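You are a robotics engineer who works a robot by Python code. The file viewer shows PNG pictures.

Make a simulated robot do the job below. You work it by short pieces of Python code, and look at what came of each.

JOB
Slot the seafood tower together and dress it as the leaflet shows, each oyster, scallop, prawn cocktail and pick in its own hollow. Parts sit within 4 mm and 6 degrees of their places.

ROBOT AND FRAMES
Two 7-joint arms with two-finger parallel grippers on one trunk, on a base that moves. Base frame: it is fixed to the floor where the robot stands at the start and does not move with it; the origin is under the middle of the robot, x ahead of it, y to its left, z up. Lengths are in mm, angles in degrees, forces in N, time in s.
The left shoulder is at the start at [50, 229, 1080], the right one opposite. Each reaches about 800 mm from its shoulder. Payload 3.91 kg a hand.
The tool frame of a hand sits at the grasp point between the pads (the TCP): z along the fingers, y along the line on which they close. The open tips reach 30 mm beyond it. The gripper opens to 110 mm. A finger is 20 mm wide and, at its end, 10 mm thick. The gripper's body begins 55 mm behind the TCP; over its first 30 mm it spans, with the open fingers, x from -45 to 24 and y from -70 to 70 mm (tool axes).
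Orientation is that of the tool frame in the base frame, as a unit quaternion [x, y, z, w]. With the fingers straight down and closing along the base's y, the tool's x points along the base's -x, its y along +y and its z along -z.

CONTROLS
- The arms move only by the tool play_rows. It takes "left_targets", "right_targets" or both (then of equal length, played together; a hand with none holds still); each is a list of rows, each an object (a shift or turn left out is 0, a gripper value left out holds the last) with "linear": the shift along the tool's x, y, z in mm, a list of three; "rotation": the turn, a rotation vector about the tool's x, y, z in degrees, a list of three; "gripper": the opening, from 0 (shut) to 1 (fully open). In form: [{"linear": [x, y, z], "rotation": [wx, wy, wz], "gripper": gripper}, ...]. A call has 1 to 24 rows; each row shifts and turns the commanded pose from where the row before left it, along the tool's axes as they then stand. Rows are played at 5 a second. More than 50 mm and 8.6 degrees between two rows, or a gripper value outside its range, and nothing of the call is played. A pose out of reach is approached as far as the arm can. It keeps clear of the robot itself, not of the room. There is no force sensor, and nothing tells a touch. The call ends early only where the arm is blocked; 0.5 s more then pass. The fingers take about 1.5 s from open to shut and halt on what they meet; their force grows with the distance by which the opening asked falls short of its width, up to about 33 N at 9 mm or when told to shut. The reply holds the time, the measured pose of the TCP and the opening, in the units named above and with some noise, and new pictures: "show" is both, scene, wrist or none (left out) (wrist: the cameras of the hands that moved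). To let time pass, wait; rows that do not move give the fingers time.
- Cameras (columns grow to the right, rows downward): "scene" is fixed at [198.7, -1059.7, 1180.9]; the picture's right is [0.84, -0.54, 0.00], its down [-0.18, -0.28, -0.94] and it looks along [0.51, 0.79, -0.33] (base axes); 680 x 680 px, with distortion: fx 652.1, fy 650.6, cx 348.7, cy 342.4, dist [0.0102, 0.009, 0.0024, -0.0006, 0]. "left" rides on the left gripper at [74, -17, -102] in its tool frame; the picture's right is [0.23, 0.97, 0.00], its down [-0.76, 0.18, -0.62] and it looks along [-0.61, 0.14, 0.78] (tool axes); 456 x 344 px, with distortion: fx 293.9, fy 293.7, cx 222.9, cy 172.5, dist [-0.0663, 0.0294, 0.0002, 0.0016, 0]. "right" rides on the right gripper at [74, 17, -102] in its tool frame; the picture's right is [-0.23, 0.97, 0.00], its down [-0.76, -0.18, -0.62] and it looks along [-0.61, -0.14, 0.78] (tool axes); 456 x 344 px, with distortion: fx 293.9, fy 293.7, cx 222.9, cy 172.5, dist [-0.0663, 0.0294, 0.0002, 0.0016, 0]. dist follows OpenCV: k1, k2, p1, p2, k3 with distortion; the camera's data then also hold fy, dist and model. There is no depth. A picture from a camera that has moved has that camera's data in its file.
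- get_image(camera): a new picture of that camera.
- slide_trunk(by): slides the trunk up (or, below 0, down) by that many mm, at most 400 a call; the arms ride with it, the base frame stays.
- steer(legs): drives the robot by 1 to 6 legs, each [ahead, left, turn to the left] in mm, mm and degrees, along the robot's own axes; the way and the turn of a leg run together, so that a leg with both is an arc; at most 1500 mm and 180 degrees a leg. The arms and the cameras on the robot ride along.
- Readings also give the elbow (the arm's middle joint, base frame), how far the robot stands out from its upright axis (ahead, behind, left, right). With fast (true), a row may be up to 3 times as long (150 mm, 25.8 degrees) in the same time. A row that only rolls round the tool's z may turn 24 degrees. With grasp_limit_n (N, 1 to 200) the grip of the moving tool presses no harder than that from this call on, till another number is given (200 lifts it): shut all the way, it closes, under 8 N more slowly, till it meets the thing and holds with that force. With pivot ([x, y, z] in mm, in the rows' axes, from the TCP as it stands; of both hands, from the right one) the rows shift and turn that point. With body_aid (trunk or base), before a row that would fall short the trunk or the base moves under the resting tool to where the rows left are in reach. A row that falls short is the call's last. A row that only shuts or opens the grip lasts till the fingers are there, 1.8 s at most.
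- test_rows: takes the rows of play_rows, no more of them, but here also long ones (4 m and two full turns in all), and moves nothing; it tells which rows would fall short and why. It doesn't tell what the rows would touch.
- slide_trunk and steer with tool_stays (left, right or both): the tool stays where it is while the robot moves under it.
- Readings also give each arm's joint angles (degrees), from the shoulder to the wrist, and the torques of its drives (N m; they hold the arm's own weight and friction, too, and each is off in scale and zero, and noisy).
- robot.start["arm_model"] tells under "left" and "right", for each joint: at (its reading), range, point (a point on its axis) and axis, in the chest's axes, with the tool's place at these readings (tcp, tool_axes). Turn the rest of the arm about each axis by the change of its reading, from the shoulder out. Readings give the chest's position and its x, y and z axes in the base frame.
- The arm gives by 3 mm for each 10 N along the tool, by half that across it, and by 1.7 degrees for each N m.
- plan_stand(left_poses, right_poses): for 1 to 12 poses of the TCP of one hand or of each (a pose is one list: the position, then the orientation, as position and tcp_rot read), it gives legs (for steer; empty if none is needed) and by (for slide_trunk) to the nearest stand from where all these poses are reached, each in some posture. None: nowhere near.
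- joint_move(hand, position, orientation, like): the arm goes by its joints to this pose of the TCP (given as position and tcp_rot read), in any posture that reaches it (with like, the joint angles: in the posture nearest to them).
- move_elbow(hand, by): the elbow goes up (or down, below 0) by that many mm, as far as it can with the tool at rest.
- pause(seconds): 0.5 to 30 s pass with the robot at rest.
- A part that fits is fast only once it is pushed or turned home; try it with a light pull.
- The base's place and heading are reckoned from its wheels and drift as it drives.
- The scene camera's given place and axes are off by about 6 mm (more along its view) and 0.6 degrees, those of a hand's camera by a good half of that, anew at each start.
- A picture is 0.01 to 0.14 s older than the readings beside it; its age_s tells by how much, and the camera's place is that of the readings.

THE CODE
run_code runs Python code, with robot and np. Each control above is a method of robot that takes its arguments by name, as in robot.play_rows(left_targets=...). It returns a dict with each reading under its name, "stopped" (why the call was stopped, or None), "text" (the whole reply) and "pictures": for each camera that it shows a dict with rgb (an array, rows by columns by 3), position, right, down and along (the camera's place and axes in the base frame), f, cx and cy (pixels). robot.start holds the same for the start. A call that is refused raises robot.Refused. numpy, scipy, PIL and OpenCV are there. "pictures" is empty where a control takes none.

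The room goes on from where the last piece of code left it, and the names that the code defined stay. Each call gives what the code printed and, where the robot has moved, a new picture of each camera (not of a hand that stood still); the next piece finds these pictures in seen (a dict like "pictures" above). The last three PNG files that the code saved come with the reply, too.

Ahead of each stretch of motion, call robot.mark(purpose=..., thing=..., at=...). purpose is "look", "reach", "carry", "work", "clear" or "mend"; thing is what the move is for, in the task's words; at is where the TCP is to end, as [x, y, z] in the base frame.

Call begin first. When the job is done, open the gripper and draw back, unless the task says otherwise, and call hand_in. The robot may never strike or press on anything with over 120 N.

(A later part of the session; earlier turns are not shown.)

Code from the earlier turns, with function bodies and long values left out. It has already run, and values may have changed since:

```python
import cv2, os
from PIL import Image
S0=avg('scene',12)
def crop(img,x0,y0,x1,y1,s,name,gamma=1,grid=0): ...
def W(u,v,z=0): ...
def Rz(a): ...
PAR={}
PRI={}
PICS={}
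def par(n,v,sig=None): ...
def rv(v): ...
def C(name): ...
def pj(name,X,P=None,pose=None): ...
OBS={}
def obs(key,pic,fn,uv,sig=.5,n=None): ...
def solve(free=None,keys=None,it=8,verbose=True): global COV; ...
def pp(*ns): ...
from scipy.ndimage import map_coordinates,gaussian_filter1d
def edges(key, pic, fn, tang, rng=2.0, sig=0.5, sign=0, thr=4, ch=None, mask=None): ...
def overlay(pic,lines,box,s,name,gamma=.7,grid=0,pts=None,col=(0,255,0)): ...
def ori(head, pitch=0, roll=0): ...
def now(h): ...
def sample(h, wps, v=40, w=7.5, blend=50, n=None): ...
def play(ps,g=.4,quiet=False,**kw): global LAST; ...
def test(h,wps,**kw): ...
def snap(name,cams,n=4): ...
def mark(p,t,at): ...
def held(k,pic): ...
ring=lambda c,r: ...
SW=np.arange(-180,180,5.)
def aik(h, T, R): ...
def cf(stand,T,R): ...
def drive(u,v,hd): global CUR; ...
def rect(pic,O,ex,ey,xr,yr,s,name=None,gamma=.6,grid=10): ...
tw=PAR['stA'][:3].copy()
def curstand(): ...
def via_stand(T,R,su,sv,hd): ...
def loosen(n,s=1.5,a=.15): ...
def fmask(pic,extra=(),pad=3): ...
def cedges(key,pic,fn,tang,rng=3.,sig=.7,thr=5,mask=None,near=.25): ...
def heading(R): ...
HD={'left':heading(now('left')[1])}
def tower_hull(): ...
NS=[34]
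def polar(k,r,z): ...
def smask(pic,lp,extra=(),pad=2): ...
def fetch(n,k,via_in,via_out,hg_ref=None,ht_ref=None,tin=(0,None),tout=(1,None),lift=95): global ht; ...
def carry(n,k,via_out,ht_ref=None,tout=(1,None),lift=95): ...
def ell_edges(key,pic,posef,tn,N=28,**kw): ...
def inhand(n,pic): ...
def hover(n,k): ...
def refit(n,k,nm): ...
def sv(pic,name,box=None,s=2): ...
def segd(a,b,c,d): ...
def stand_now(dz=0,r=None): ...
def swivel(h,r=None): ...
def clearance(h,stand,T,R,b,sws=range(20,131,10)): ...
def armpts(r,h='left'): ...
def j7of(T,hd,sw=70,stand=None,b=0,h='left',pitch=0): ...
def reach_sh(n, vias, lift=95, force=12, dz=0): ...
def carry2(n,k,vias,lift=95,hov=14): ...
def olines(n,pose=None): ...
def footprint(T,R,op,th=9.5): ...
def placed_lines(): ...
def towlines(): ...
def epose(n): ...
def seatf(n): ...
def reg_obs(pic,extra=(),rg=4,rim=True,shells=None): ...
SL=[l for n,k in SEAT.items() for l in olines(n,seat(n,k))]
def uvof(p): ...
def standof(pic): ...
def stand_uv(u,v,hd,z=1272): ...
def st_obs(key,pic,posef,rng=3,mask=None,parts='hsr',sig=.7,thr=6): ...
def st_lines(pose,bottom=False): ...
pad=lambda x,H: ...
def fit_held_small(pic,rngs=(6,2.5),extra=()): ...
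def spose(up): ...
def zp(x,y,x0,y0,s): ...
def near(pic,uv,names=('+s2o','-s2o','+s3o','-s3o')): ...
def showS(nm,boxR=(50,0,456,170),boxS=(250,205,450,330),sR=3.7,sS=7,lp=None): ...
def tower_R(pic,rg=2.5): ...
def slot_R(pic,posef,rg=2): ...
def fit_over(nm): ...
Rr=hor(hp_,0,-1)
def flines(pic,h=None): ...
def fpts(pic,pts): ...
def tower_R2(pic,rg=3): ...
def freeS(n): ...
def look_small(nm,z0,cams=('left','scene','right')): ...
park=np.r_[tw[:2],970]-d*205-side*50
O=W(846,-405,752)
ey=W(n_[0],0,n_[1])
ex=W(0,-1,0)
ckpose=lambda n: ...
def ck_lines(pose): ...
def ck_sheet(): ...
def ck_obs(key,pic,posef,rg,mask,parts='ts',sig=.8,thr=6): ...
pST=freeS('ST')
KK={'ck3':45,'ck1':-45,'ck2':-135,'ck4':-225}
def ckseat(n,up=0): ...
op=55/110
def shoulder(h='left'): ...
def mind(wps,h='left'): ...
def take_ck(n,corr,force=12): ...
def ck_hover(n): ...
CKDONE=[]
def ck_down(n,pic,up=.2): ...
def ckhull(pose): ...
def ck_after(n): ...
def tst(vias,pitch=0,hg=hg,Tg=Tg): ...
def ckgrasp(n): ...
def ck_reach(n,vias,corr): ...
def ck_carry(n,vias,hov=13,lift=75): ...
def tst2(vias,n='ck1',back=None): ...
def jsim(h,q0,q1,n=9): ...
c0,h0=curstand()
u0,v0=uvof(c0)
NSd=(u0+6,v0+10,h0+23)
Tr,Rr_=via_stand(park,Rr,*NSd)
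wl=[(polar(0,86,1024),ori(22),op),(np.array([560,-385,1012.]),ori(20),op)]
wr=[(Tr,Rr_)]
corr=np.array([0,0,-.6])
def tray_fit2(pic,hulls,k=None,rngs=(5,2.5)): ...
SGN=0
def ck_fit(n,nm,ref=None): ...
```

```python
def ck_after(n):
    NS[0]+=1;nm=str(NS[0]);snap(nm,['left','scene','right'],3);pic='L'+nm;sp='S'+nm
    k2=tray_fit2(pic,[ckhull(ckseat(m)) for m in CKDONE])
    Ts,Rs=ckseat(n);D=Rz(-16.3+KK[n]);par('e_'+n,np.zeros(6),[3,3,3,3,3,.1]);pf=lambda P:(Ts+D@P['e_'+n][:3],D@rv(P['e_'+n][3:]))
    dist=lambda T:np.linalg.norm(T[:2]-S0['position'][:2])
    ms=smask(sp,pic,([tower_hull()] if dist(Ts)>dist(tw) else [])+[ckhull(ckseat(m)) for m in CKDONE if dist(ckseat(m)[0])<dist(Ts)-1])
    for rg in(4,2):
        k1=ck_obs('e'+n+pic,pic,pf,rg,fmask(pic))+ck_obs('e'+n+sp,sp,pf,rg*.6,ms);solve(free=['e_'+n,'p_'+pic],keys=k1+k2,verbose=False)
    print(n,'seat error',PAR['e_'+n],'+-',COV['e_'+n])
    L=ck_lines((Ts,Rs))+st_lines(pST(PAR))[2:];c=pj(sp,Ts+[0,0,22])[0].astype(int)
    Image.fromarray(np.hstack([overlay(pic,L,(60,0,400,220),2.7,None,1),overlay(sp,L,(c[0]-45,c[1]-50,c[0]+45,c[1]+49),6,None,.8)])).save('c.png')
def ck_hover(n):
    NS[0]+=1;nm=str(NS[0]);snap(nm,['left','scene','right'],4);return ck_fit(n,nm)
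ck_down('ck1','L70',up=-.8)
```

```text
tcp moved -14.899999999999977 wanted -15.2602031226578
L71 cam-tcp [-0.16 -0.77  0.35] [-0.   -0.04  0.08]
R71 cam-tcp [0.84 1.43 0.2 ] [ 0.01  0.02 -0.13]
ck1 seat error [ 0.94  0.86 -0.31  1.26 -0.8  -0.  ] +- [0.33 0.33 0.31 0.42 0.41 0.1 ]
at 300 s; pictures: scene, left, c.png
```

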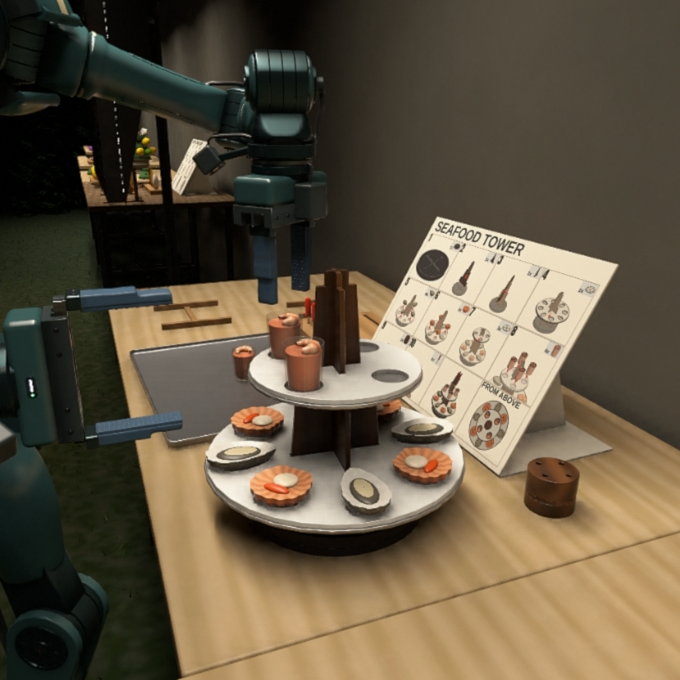

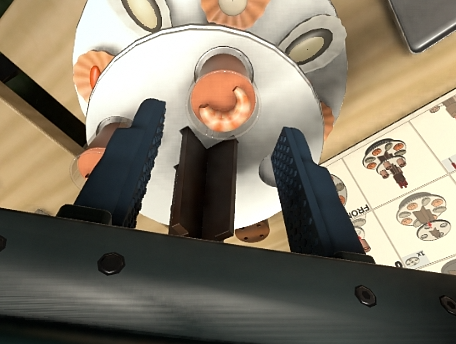

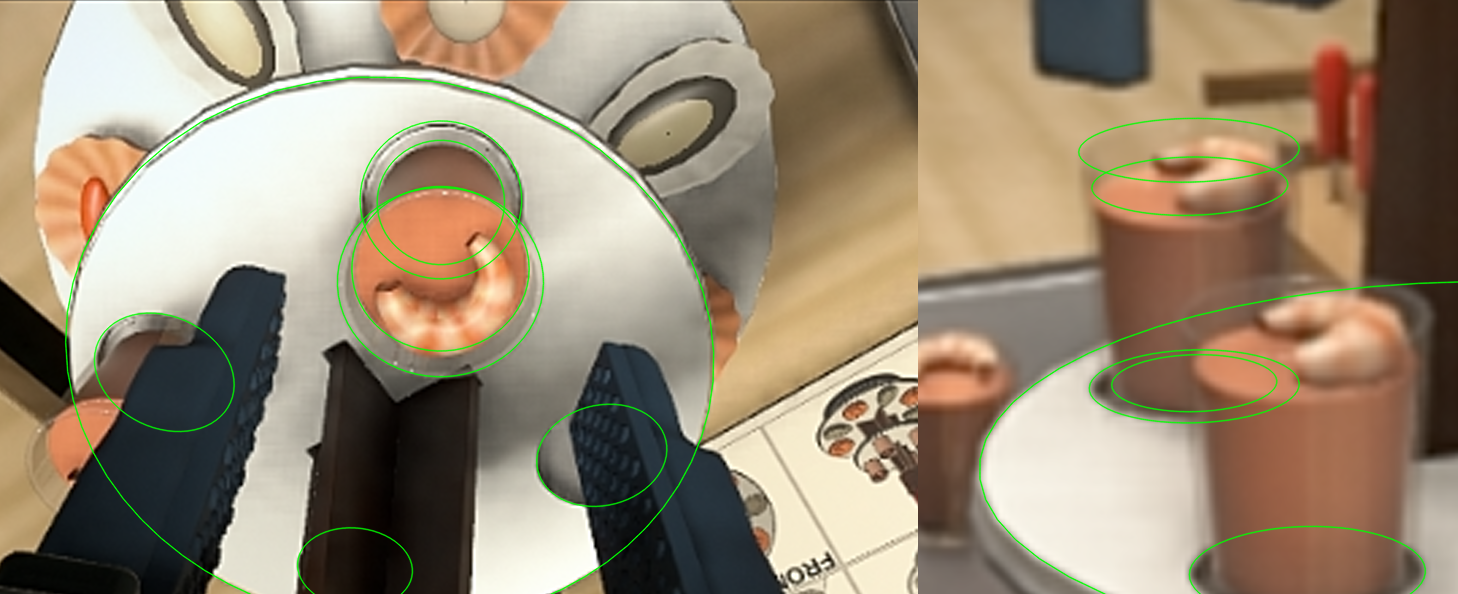

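```python
pic=None
if ck_reach('ck2',[([560,-360,1020],-59),([610,-220,945],-56)],corr):
    pic=ck_carry('ck2',[([650,-240,965],-95),(polar(-125,118,1016),-135)])
```

```text
(319, 400)
13 rows: every row is in reach
width 40.8
[31.1, 86.5, -84.3, 105.9, 66.1, -41.0, 19.8]
(345, 455) -151.4566670651929
17 rows: every row is in reach
[67.4, 36.8, -73.6, 90.5, 72.1, -92.7, -56.8] (np.float64(7.503915645309931), 0, np.float64(70.0))
forearm axis to tower top [ 57.  30. 151.] 164
L72 cam-tcp [ 0.07 -0.79 -0.46] [-0.17 -0.03  0.03]
R72 cam-tcp [0.84 1.33 0.2 ] [ 0.01  0.02 -0.13]
hand only [ 1.18  1.97 10.76] tilt [1.17 0.42] [-0.36 -1.71 -1.58  0.14 -0.06  0.05] [19, 11, 15, 6, 11, 28]
with scene [ 0.92  1.87 11.53] tilt [1.12 0.46] [-0.04  0.57  2.86  0.48  0.66  0.  ] [2, 3, 2]
at 309 s; pictures: scene, left, a.png
```

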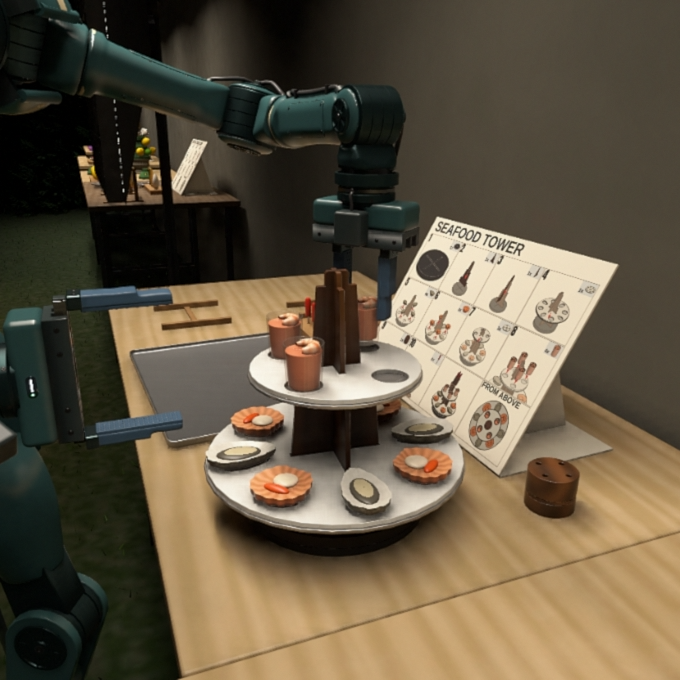

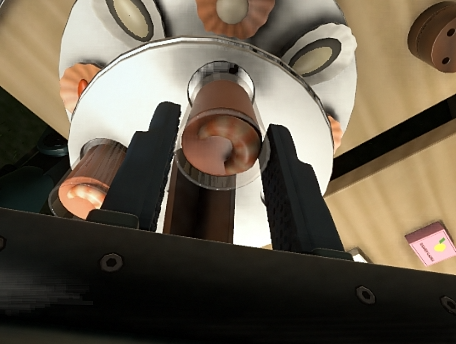

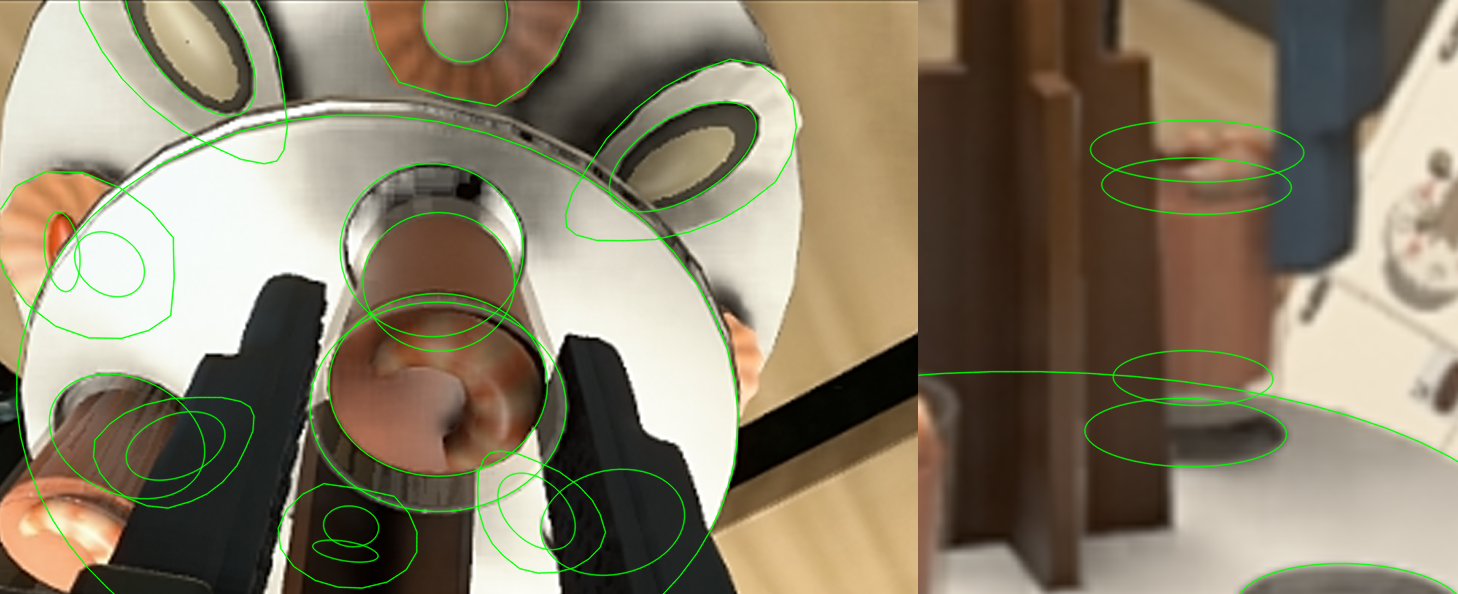

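```python
ck_down('ck2',pic,up=-1.8)
```

```text
tcp moved -11.299999999999955 wanted -13.327310201133741
L73 cam-tcp [-0.02 -1.28  0.75] [-0.08 -0.13  0.03]
R73 cam-tcp [0.84 1.43 0.2 ] [ 0.02  0.02 -0.13]
ck2 seat error [-1.11 -0.13 -0.71  0.2   1.39 -0.  ] +- [0.4  0.32 0.44 0.42 0.45 0.1 ]
at 313 s; pictures: scene, left, c.png
```

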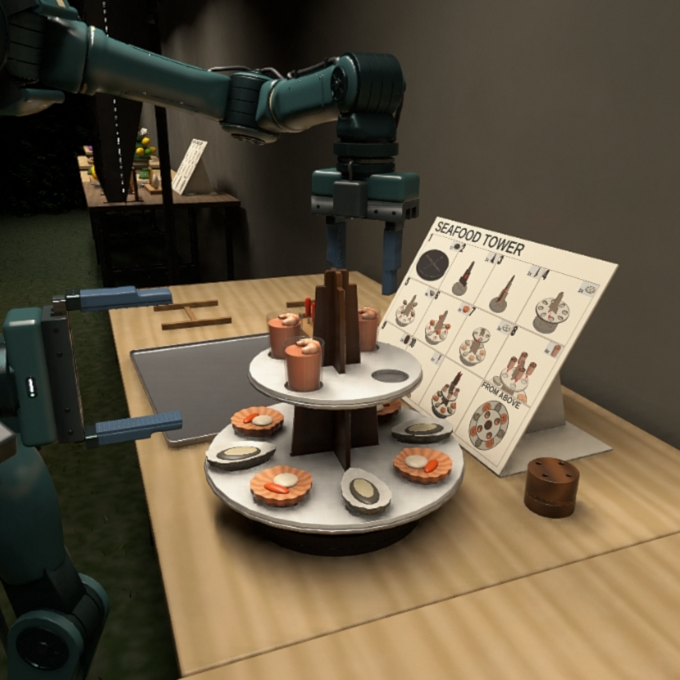

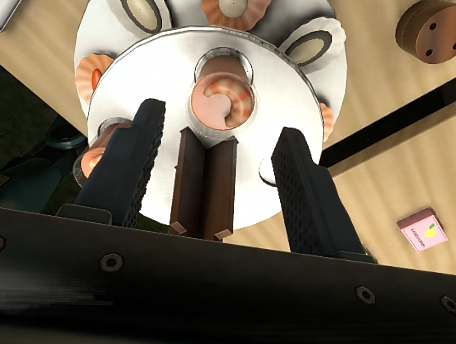

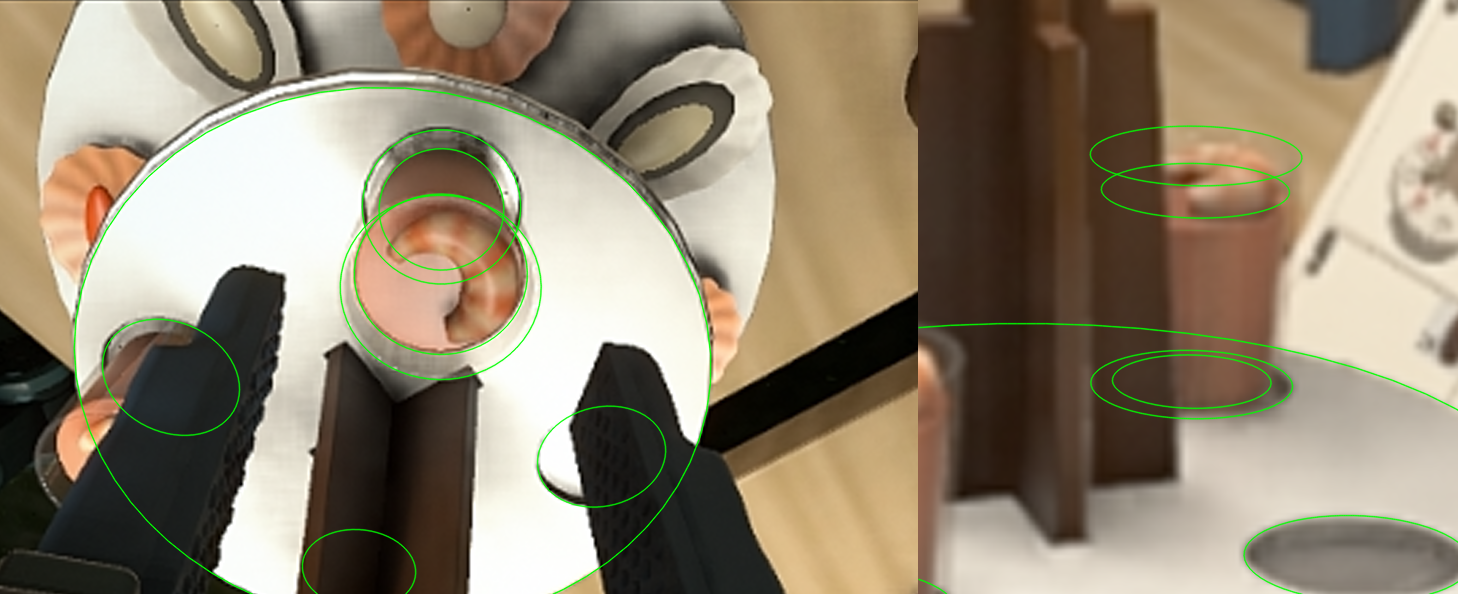

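```python
pic=None
if ck_reach('ck4',[([660,-380,1020],-152),([700,-200,930],-153)],corr):
    pic=ck_carry('ck4',[([715,-240,970],-172),(polar(-140,140,1020),-200),(polar(-188,112,1018),-226)])
```

```text
(397, 461)
14 rows: every row is in reach
width 41.1
[35.3, 81.6, -81.3, 89.0, 81.2, -44.4, -98.7]
(408, 530) -241.30401790937816
19 rows: every row is in reach
[72.5, 20.8, -78.2, 73.4, 72.9, -90.1, -146.4] (np.float64(7.503790486605425), 0, np.float64(80.0))
forearm axis to tower top [ 34.  -3. 148.] 152
L74 cam-tcp [ 0.01 -0.71 -0.16] [0.09 0.01 0.05]
R74 cam-tcp [0.84 1.43 0.2 ] [ 0.01  0.02 -0.13]
hand only [-0.82 -0.12 11.54] tilt [0.78 0.44] [-0.39 -1.47 -0.83  0.16 -0.08 -0.  ] [13, 19, 6, 17, 7, 11, 30]
with scene [-1.09 -0.21 12.38] tilt [0.77 0.44] [-0.52 -0.14  0.43  0.59 -0.4  -0.  ] [7, 10]
at 323 s; pictures: scene, left, a.png
```

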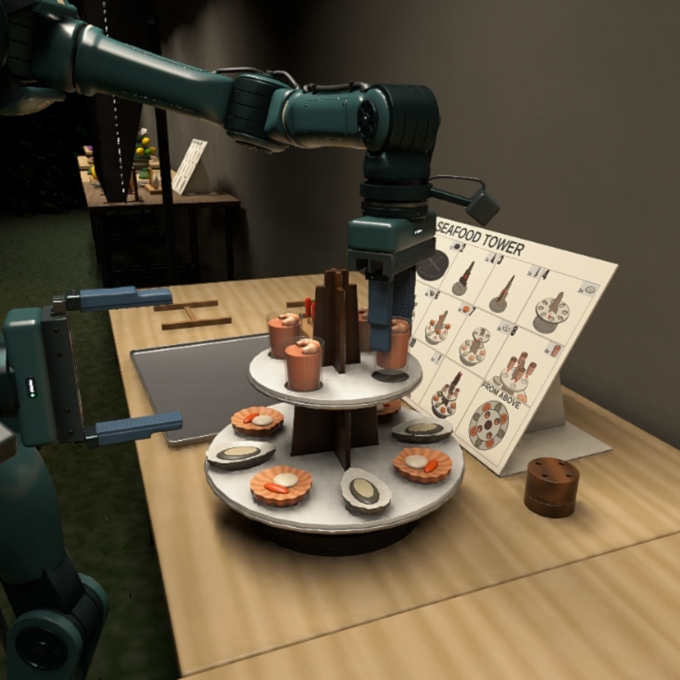

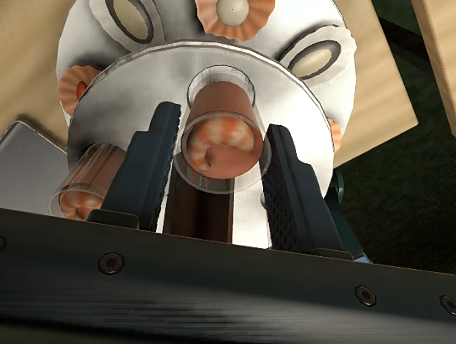

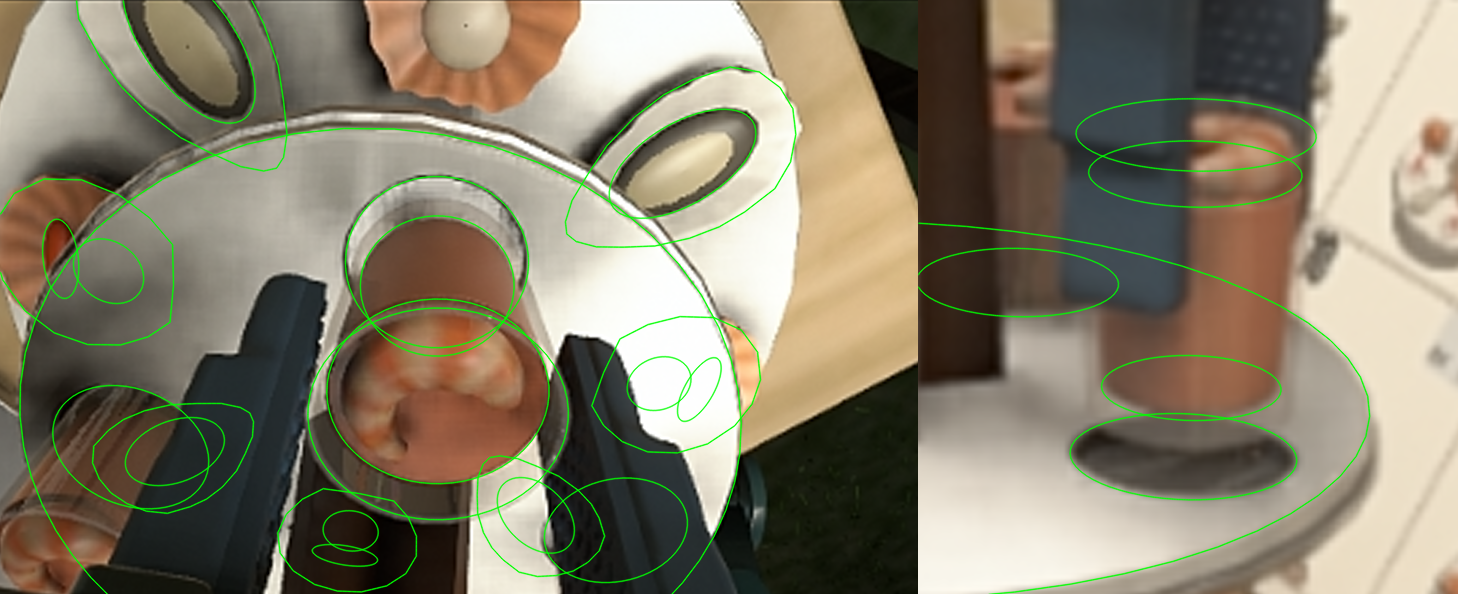

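```python
ck_down('ck4',pic,up=-1.5)
```

```text
tcp moved -13.399999999999977 wanted -13.876674186004152
L75 cam-tcp [-1.16 -1.8   0.66] [-0.01  0.01  0.11]
R75 cam-tcp [0.75 1.43 0.18] [ 0.02  0.02 -0.13]
ck4 seat error [ 0.52 -1.68 -2.14 -0.06  0.95  0.  ] +- [0.3  0.34 0.27 0.42 0.39 0.1 ]
at 327 s; pictures: scene, left, c.png
```

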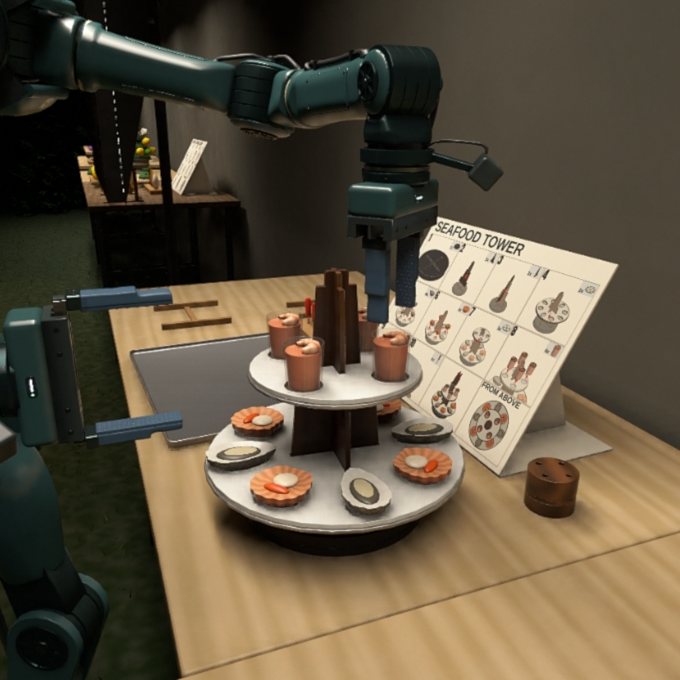

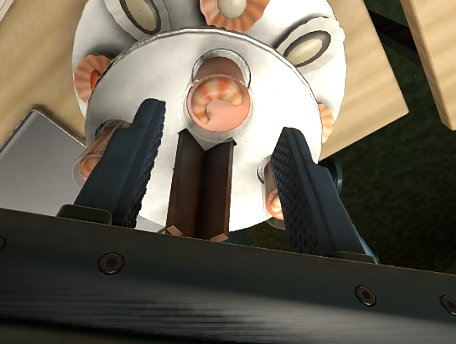

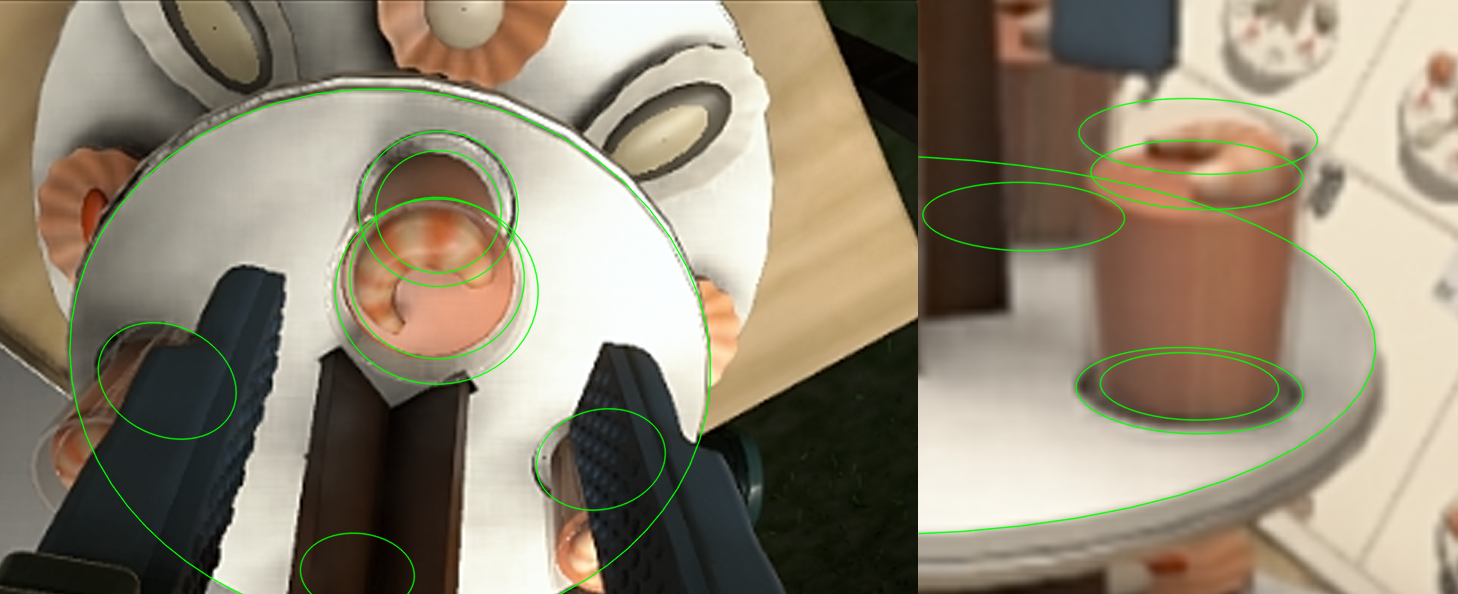

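```python
print([np.round(PAR['ch%d'%i],1) for i in range(4)],[np.round(PAR['pk%d'%i],1) for i in range(4)])
cc=np.mean([PAR['ch%d'%i] for i in range(4)],0)
c=[]
for nm in PICS:
    if nm[0]=='S':continue
    cam=C(nm);X=ring(cc,29);Y=X-cam['position']
    if (Y@cam['along']/np.linalg.norm(Y,axis=1)).min()>.65:
        m=fmask(nm,pad=0);f=np.mean([m(*q) for q in pj(nm,X)])
        if f>.8:c.append((round(np.linalg.norm(Y[0])),nm))
print(sorted(c))
ims=[]
for nm in ['L7','L8','L10','L9','L64','L67','L68','L73','L2','S75']:
    q=pj(nm,cc-[0,0,22])[0].astype(int);o=crop(PICS[nm]['rgb'],q[0]-42,q[1]-42,q[0]+42,q[1]+42,3.5,None,.7);cv2.putText(o,nm,(3,14),0,.5,(255,255,0),1);ims.append(o)
Image.fromarray(np.vstack([np.hstack(ims[:5]),np.hstack(ims[5:])])).save('a.png')
ims=[rect(p,O,ex,ey,(-430,-190),(-10,125),5,None,1.2,0) for p in('L69','L3')]
Image.fromarray(np.vstack(ims)).save('b.png')
ims=[rect(p,O,ex,ey,(-330,-90),(-10,125),5,None,1.2,0) for p in('L70','L2')]
Image.fromarray(np.vstack(ims)).save('c.png')
```

```text
[array([ 771.3, -617.8,  799.2]), array([ 794. , -633. ,  799.5]), array([ 756.9, -640.6,  799.1]), array([ 779.5, -655.5,  799.4])] [array([833.4,  40.5, 836.1]), array([825.5,   0.8, 837.2]), array([817.6, -38.3, 836.6]), array([810. , -77.4, 837.1])]
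[(447, 'L10'), (450, 'L9'), (452, 'L60'), (452, 'L61'), (460, 'L8'), (467, 'L62'), (467, 'L63'), (467, 'L64'), (468, 'L65'), (481, 'L68'), (483, 'L7'), (498, 'L59'), (508, 'L58'), (518, 'L57'), (518, 'L71'), (519, 'L32'), (521, 'L31'), (554, 'L30'), (565, 'L29'), (575, 'L28'), (599, 'L33'), (610, 'L3'), (661, 'L2')]
at 327 s; pictures: a.png, b.png, c.png
```

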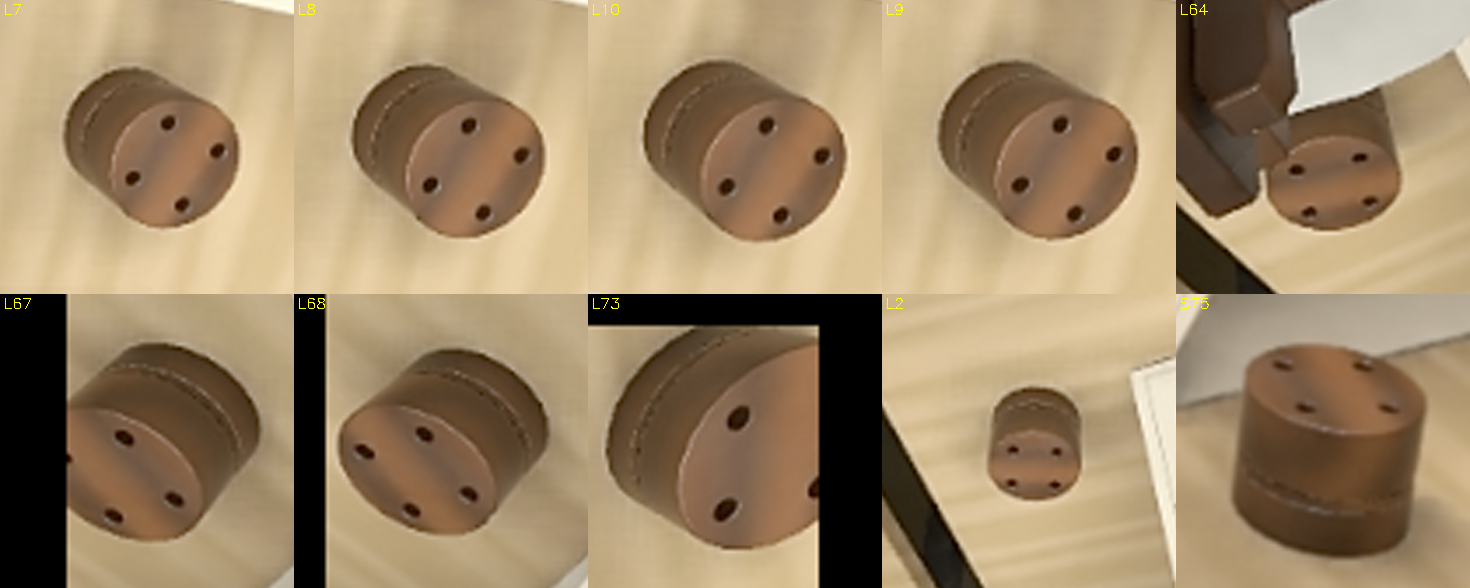

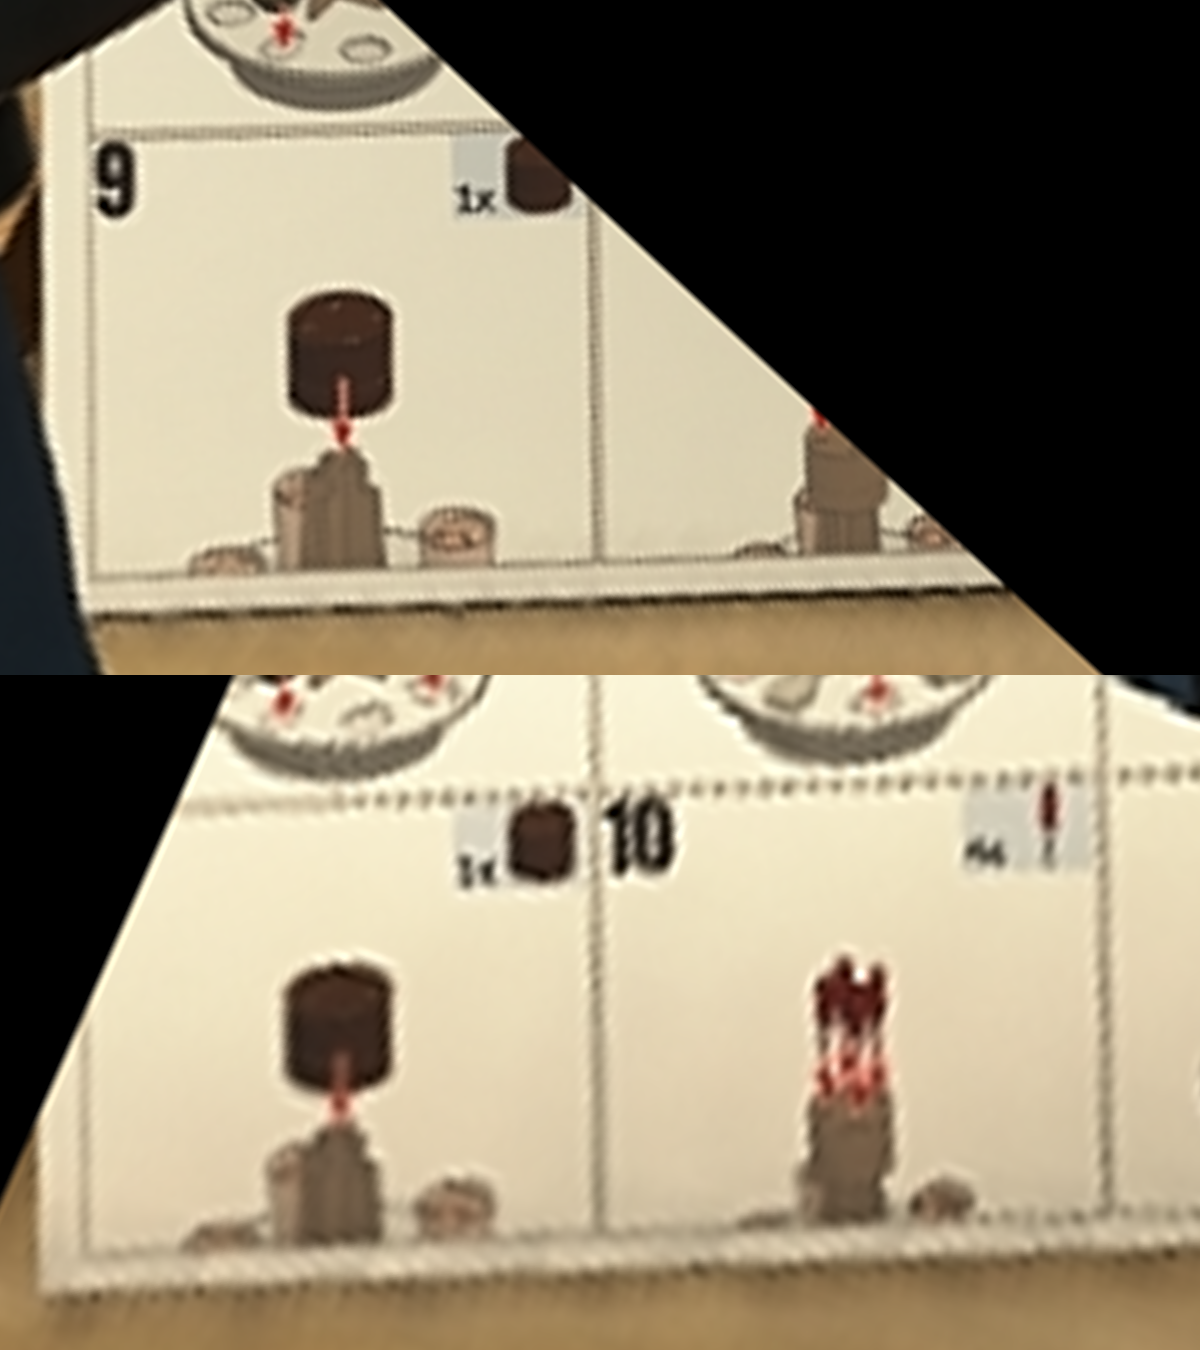

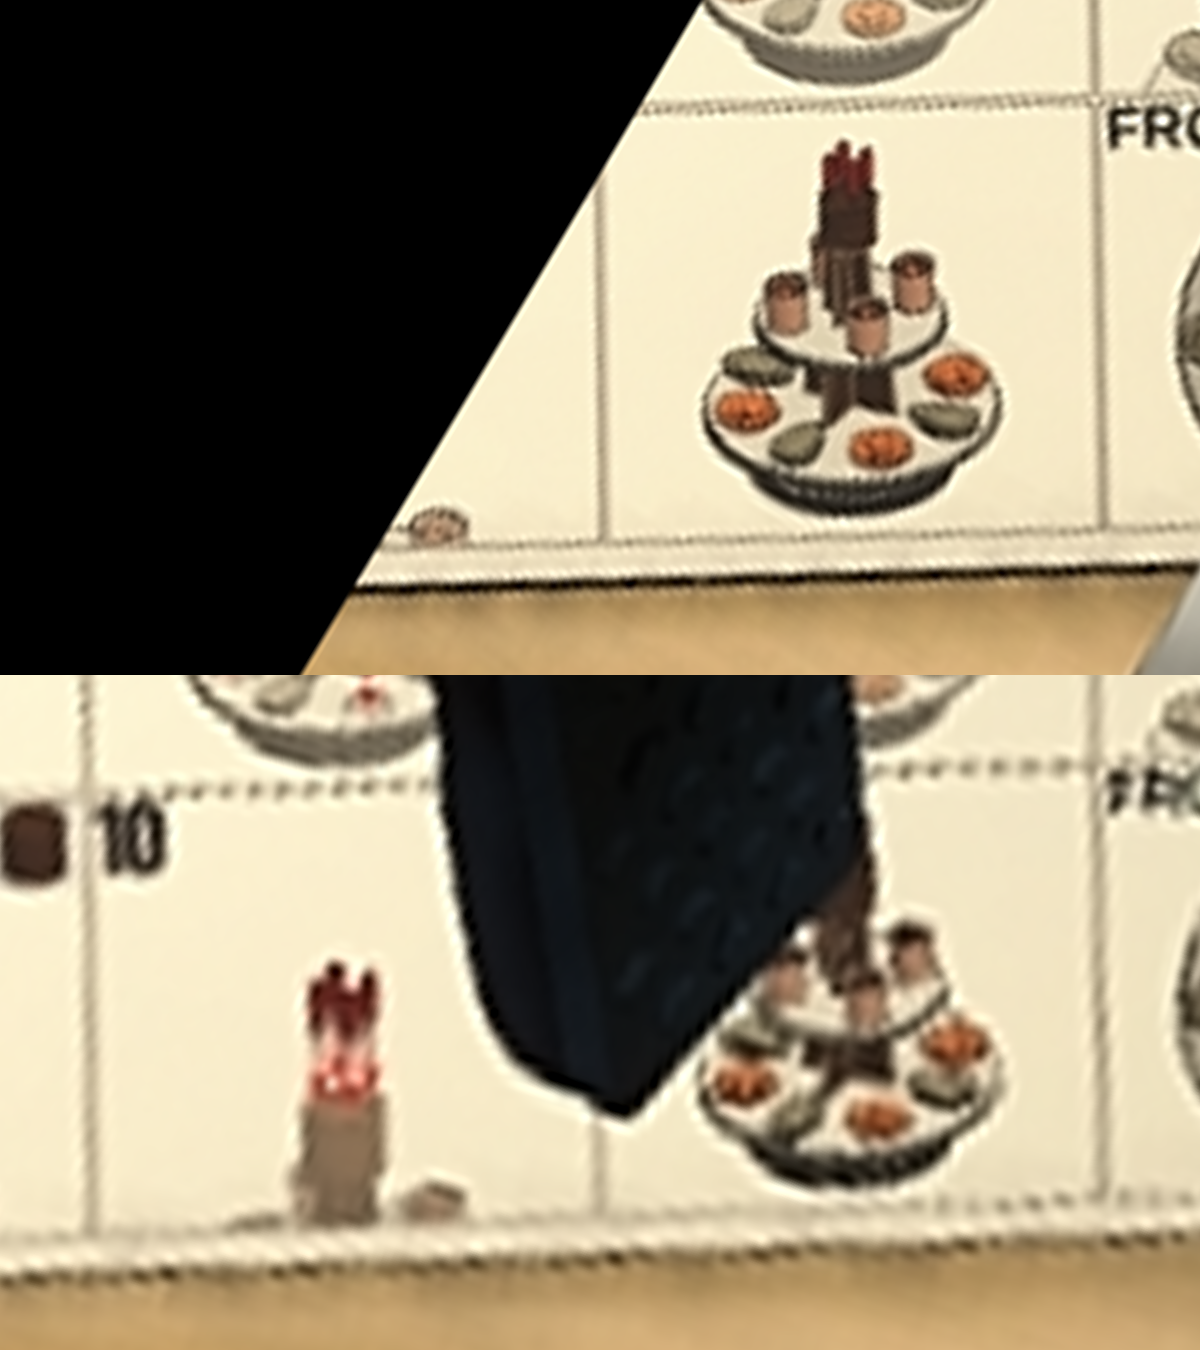

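```python
par('cap',[775.4,-636.7,799.3,-33.2]);par('capd',[27,19.1,2.7])
cappose=lambda P:(P['cap'][:3],Rz(P['cap'][3]))
DG=np.radians([45,135,225,315]);CAPH=lambda P:np.c_[np.cos(DG),np.sin(DG),0*DG]*P['capd'][1]
def blob(pic,uv,rad):
    g=PICS[pic]['rgb'].mean(2);x,y=uv
    for it in range(4):
        X,Y=np.meshgrid(np.arange(-rad,rad+.01,.25),np.arange(-rad,rad+.01,.25));v=map_coordinates(g,[y+Y,x+X],order=1);m=X**2+Y**2<=rad**2
        w=np.clip(np.percentile(v[m],55)*.5+v[m].min()*.5-v,0,None)*m;x+=(w*X).sum()/(w.sum()+1e-9);y+=(w*Y).sum()/(w.sum()+1e-9)
    return [x,y]
def cap_obs(key,pic,posef,rg=2.5,mask=None,parts='hts',H=49.7,hs=(0,1,2,3)):
    ks=[];T,R=posef(PAR);cam=C(pic);v=R.T@(cam['position']-T);az=np.arctan2(v[1],v[0]);px=cam['f']/np.linalg.norm(v);ph=np.arccos(PAR['capd'][0]/max(np.hypot(*v[:2]),28))
    if 'h' in parts and v[2]>0:
        uv=pj(pic,CAPH(PAR)@R.T+T);ii=[i for i in hs if mask is None or mask(*uv[i])]
        if ii: obs(key+'h',pic,lambda P:(lambda p:CAPH(P)[ii]@p[1].T+p[0])(posef(P)),[blob(pic,uv[i],5*px) for i in ii],.5);ks.append(key+'h')
    def circ_(aa,z):
        def f(P,e=0): T,R=posef(P);r=P['capd'][0];return np.c_[r*np.cos(aa+e),r*np.sin(aa+e),z+0*aa]@R.T+T
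        return f
    if 't' in parts:
        f=circ_(az+(np.pi+np.linspace(-1,1,14)*(np.pi-ph)*.9 if v[2]>0 else np.linspace(-1,1,12)*ph*.85),0);cedges(key+'t',pic,f,lambda P:f(P,.01),rng=rg,mask=mask,thr=4);ks.append(key+'t')
    if 's' in parts:
        aa=np.repeat([az+ph,az-ph],6);zz=np.tile(-np.linspace(5,H-5,6),2)
        def g(P,e=0): T,R=posef(P);r=P['capd'][0];return np.c_[r*np.cos(aa),r*np.sin(aa),zz+e]@R.T+T
        cedges(key+'s',pic,g,lambda P:g(P,.1),rng=rg,mask=mask,thr=4);ks.append(key+'s')
    if 'b' in parts:
        f2=circ_(az+(np.linspace(-1,1,12)*ph*.85 if v[2]>-H else np.pi+np.linspace(-1,1,14)*(np.pi-ph)*.9),-H);cedges(key+'b',pic,f2,lambda P:f2(P,.01),rng=rg,mask=mask,thr=4);ks.append(key+'b')
    return [k for k in ks if k in OBS]
def cap_lines(pose,H=49.7):
    T,R=pose;return [x@R.T+T for x in [ring([0,0,0],PAR['capd'][0]),ring([0,0,-H],PAR['capd'][0])]+[ring(c,PAR['capd'][2]) for c in CAPH(PAR)]]
cv_=['L7','L8','L10','L68','L67','L73','L72','L2','S75']
for rg in(3,2):
    ks=[k for p in cv_ for k in cap_obs('cap'+p,p,cappose,rg,fmask(p) if p[0]=='L' else None)]
    solve(free=['cap','capd'],keys=ks,verbose=False)
pp('cap','capd');print(PAR['zt'])
ims=[]
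for nm in cv_+['L64']:
    q=pj(nm,cc-[0,0,22])[0].astype(int);ims.append(overlay(nm,cap_lines(cappose(PAR)),(q[0]-42,q[1]-42,q[0]+42,q[1]+42),3.5,None,.7))
Image.fromarray(np.vstack([np.hstack(ims[:5]),np.hstack(ims[5:])])).save('a.png')
def obst_pts():
    P_=[ring(np.r_[tw[:2],z],r) for z,r in((820,150),(811,150),(838,145),(838,110),(926,96),(916,96),(1016,23),(1033,13),(970,25))]
    for n in KK: P_+= [ring(ckseat(n)[0]+[0,0,z],21) for z in(20,38,54)]
    lf_=[W(852+145*s+(v+405)*.036*0,v,752+268*s) for s in np.linspace(0,1,15) for v in np.linspace(-408,16,22)]
    return np.vstack(P_),np.array(lf_)
OB,LF=obst_pts()
def boxd(X,lo,hi): return np.linalg.norm(np.maximum(np.maximum(lo-X,X-hi),0),axis=1).min()
def hand_clear(T,R,op,X):
    Y=(X-T)@R;w=op/2
    return min(boxd(Y,np.array([-45,-57,-115]),np.array([24,57,-55])),boxd(Y,np.array([-10,w,-55]),np.array([10,w+15,29])),boxd(Y,np.array([-10,-w-15,-55]),np.array([10,-w,29])),
               (np.linalg.norm(Y-[86,-20,-116],axis=1)-30).min(),boxd(Y,np.array([-30,-30,-220]),np.array([30,30,-115]))-8)
def fore_clear(e,w,X):
    t=np.clip((X-e)@(w-e)/((w-e)@(w-e)),0,1);return np.linalg.norm(e+t[:,None]*(w-e)-X,axis=1).min()-33
capT=PAR['cap'][:3]
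for stv in [(175,-230,-67),(170,-260,-70),(165,-300,-72),(185,-300,-55)]:
    S=stand_uv(*stv);print('STAND',stv)
    for h,p in((-50,30),(-60,25),(-70,25),(-60,18),(-80,20)):
        T_=capT-[0,0,14];R_=ori(h+180,-p);t,r_=cf(S,T_,R_);a=aik('left',t,r_);s=''
        if a:
            q,m,E=a[0]
            for sw in(60,90,120): i=list(SW).index(sw);e=Rz(S[2])@E[i]+[S[0],S[1],S[3]];s+=' | sw%d m%d f%d %s'%(sw,m[i],fore_clear(e,T_-R_[:,2]*190,OB),np.round(q[i]).astype(int).tolist() if sw==90 else '')
        print(h,p,'hand',round(hand_clear(T_,R_,70,OB)),round(hand_clear(T_,R_,70,LF)),s)
```

```text
cap [ 776.55 -636.25  797.87  -32.86] +- [0.11 0.09 0.17 0.37]
capd [28.82 19.24  2.7 ] +- [    0.08     0.13 10000.  ]
[751.68]
STAND (175, -230, -67)
-50 30 hand 15 2  | sw60 m3 f-2  | sw90 m10 f11 [51, 32, -76, 27, 70, -29, -161] | sw120 m12 f23 
-60 25 hand 18 0  | sw60 m4 f14  | sw90 m3 f23 [54, 28, -76, 16, 90, -34, 169] | sw120 m5 f31 
-70 25 hand 15 0  | sw60 m6 f20  | sw90 m6 f25 [55, 26, -76, 8, 104, -37, 145] | sw120 m6 f30 
-60 18 hand 27 0 
-80 20 hand 21 0 
STAND (170, -260, -70)
-50 30 hand 15 2  | sw60 m4 f-7  | sw90 m15 f13 [44, 42, -68, 39, 64, -29, -157] | sw120 m21 f30 
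-60 25 hand 18 0  | sw60 m0 f8  | sw90 m-4 f26 [47, 41, -68, 32, 82, -34, 176] | sw120 m-2 f41 
-70 25 hand 15 0  | sw60 m18 f14  | sw90 m16 f30 [48, 40, -68, 28, 93, -35, 156] | sw120 m20 f44 
-60 18 hand 27 0  | sw60 m4 f24  | sw90 m2 f38 [52, 36, -71, 21, 87, -42, 170] | sw120 m4 f50 
-80 20 hand 21 0  | sw60 m11 f30  | sw90 m11 f39 [52, 34, -71, 14, 102, -44, 135] | sw120 m11 f47 
STAND (165, -300, -72)
-50 30 hand 15 2  | sw60 m1 f-11  | sw90 m14 f13 [34, 50, -57, 47, 61, -29, -157] | sw120 m24 f33 
-60 25 hand 18 0  | sw60 m1 f3  | sw90 m-4 f27 [38, 49, -58, 41, 78, -34, 177] | sw120 m-3 f46 
-70 25 hand 15 0  | sw60 m18 f8  | sw90 m15 f31 [38, 49, -58, 37, 89, -35, 157] | sw120 m20 f49 
-60 18 hand 27 0  | sw60 m3 f17  | sw90 m-1 f39 [43, 46, -63, 34, 82, -42, 173] | sw120 m0 f58 
-80 20 hand 21 0  | sw60 m26 f22  | sw90 m26 f41 [43, 46, -61, 28, 96, -43, 140] | sw120 m26 f58 
STAND (185, -300, -55)
-50 30 hand 15 2  | sw60 m0 f-5  | sw90 m6 f10 [54, 26, -81, 29, 72, -29, -165] | sw120 m8 f23 
-60 25 hand 18 0  | sw60 m7 f11  | sw90 m5 f22 [56, 22, -81, 19, 91, -34, 166] | sw120 m8 f32 
-70 25 hand 15 0  | sw60 m9 f18  | sw90 m9 f25 [57, 20, -81, 11, 104, -37, 143] | sw120 m9 f31 
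-60 18 hand 27 0 
-80 20 hand 21 0
at 327 s; pictures: a.png
```

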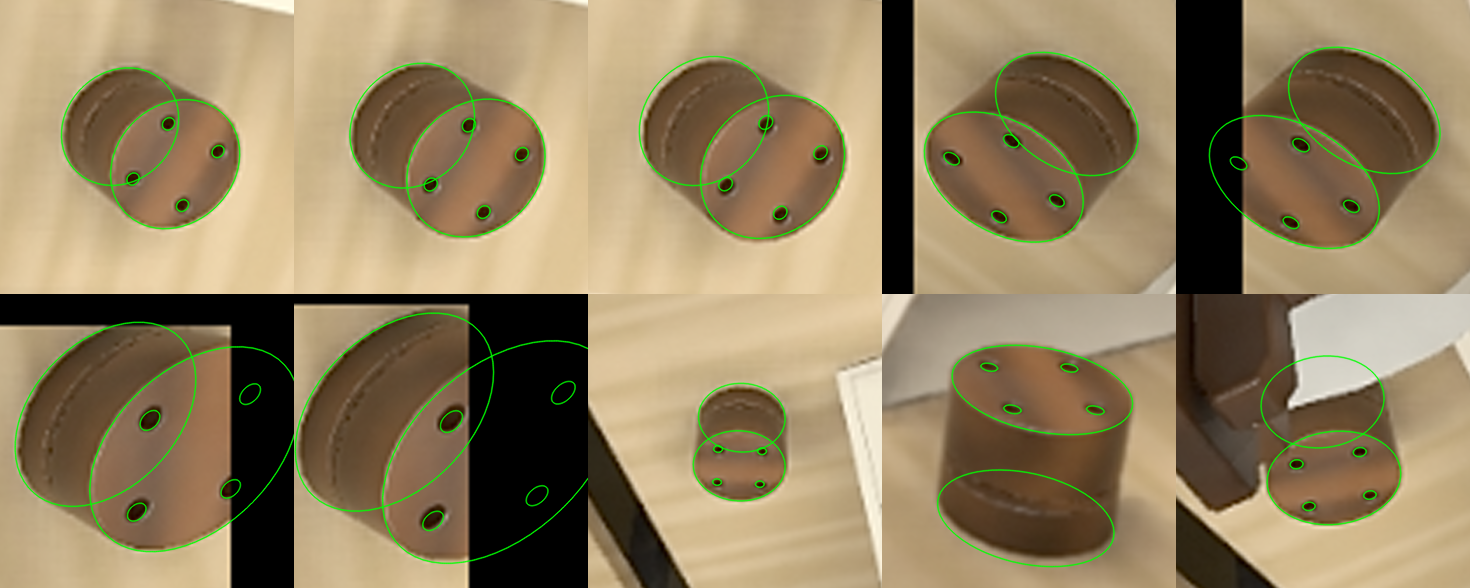

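```python
for k in('leafc','leafd'): print(k,PAR[k],uvof(PAR[k]))
print(uvof(capT))
crop(PICS['S75']['rgb'],440,220,660,540,3.4,'a.png',1,20);crop(PICS['L7']['rgb'],290,60,456,240,6,'b.png',1,20);crop(PICS['L2']['rgb'],200,130,380,280,6,'c.png',1,20);
```

```text
leafc [ 769.29 -562.06  754.09] [ 862.4  -404.95]
leafd [ 832.82 -146.46  755.51] [845.47  15.14]
[ 883.69 -476.39]
at 327 s; pictures: a.png, b.png, c.png
```

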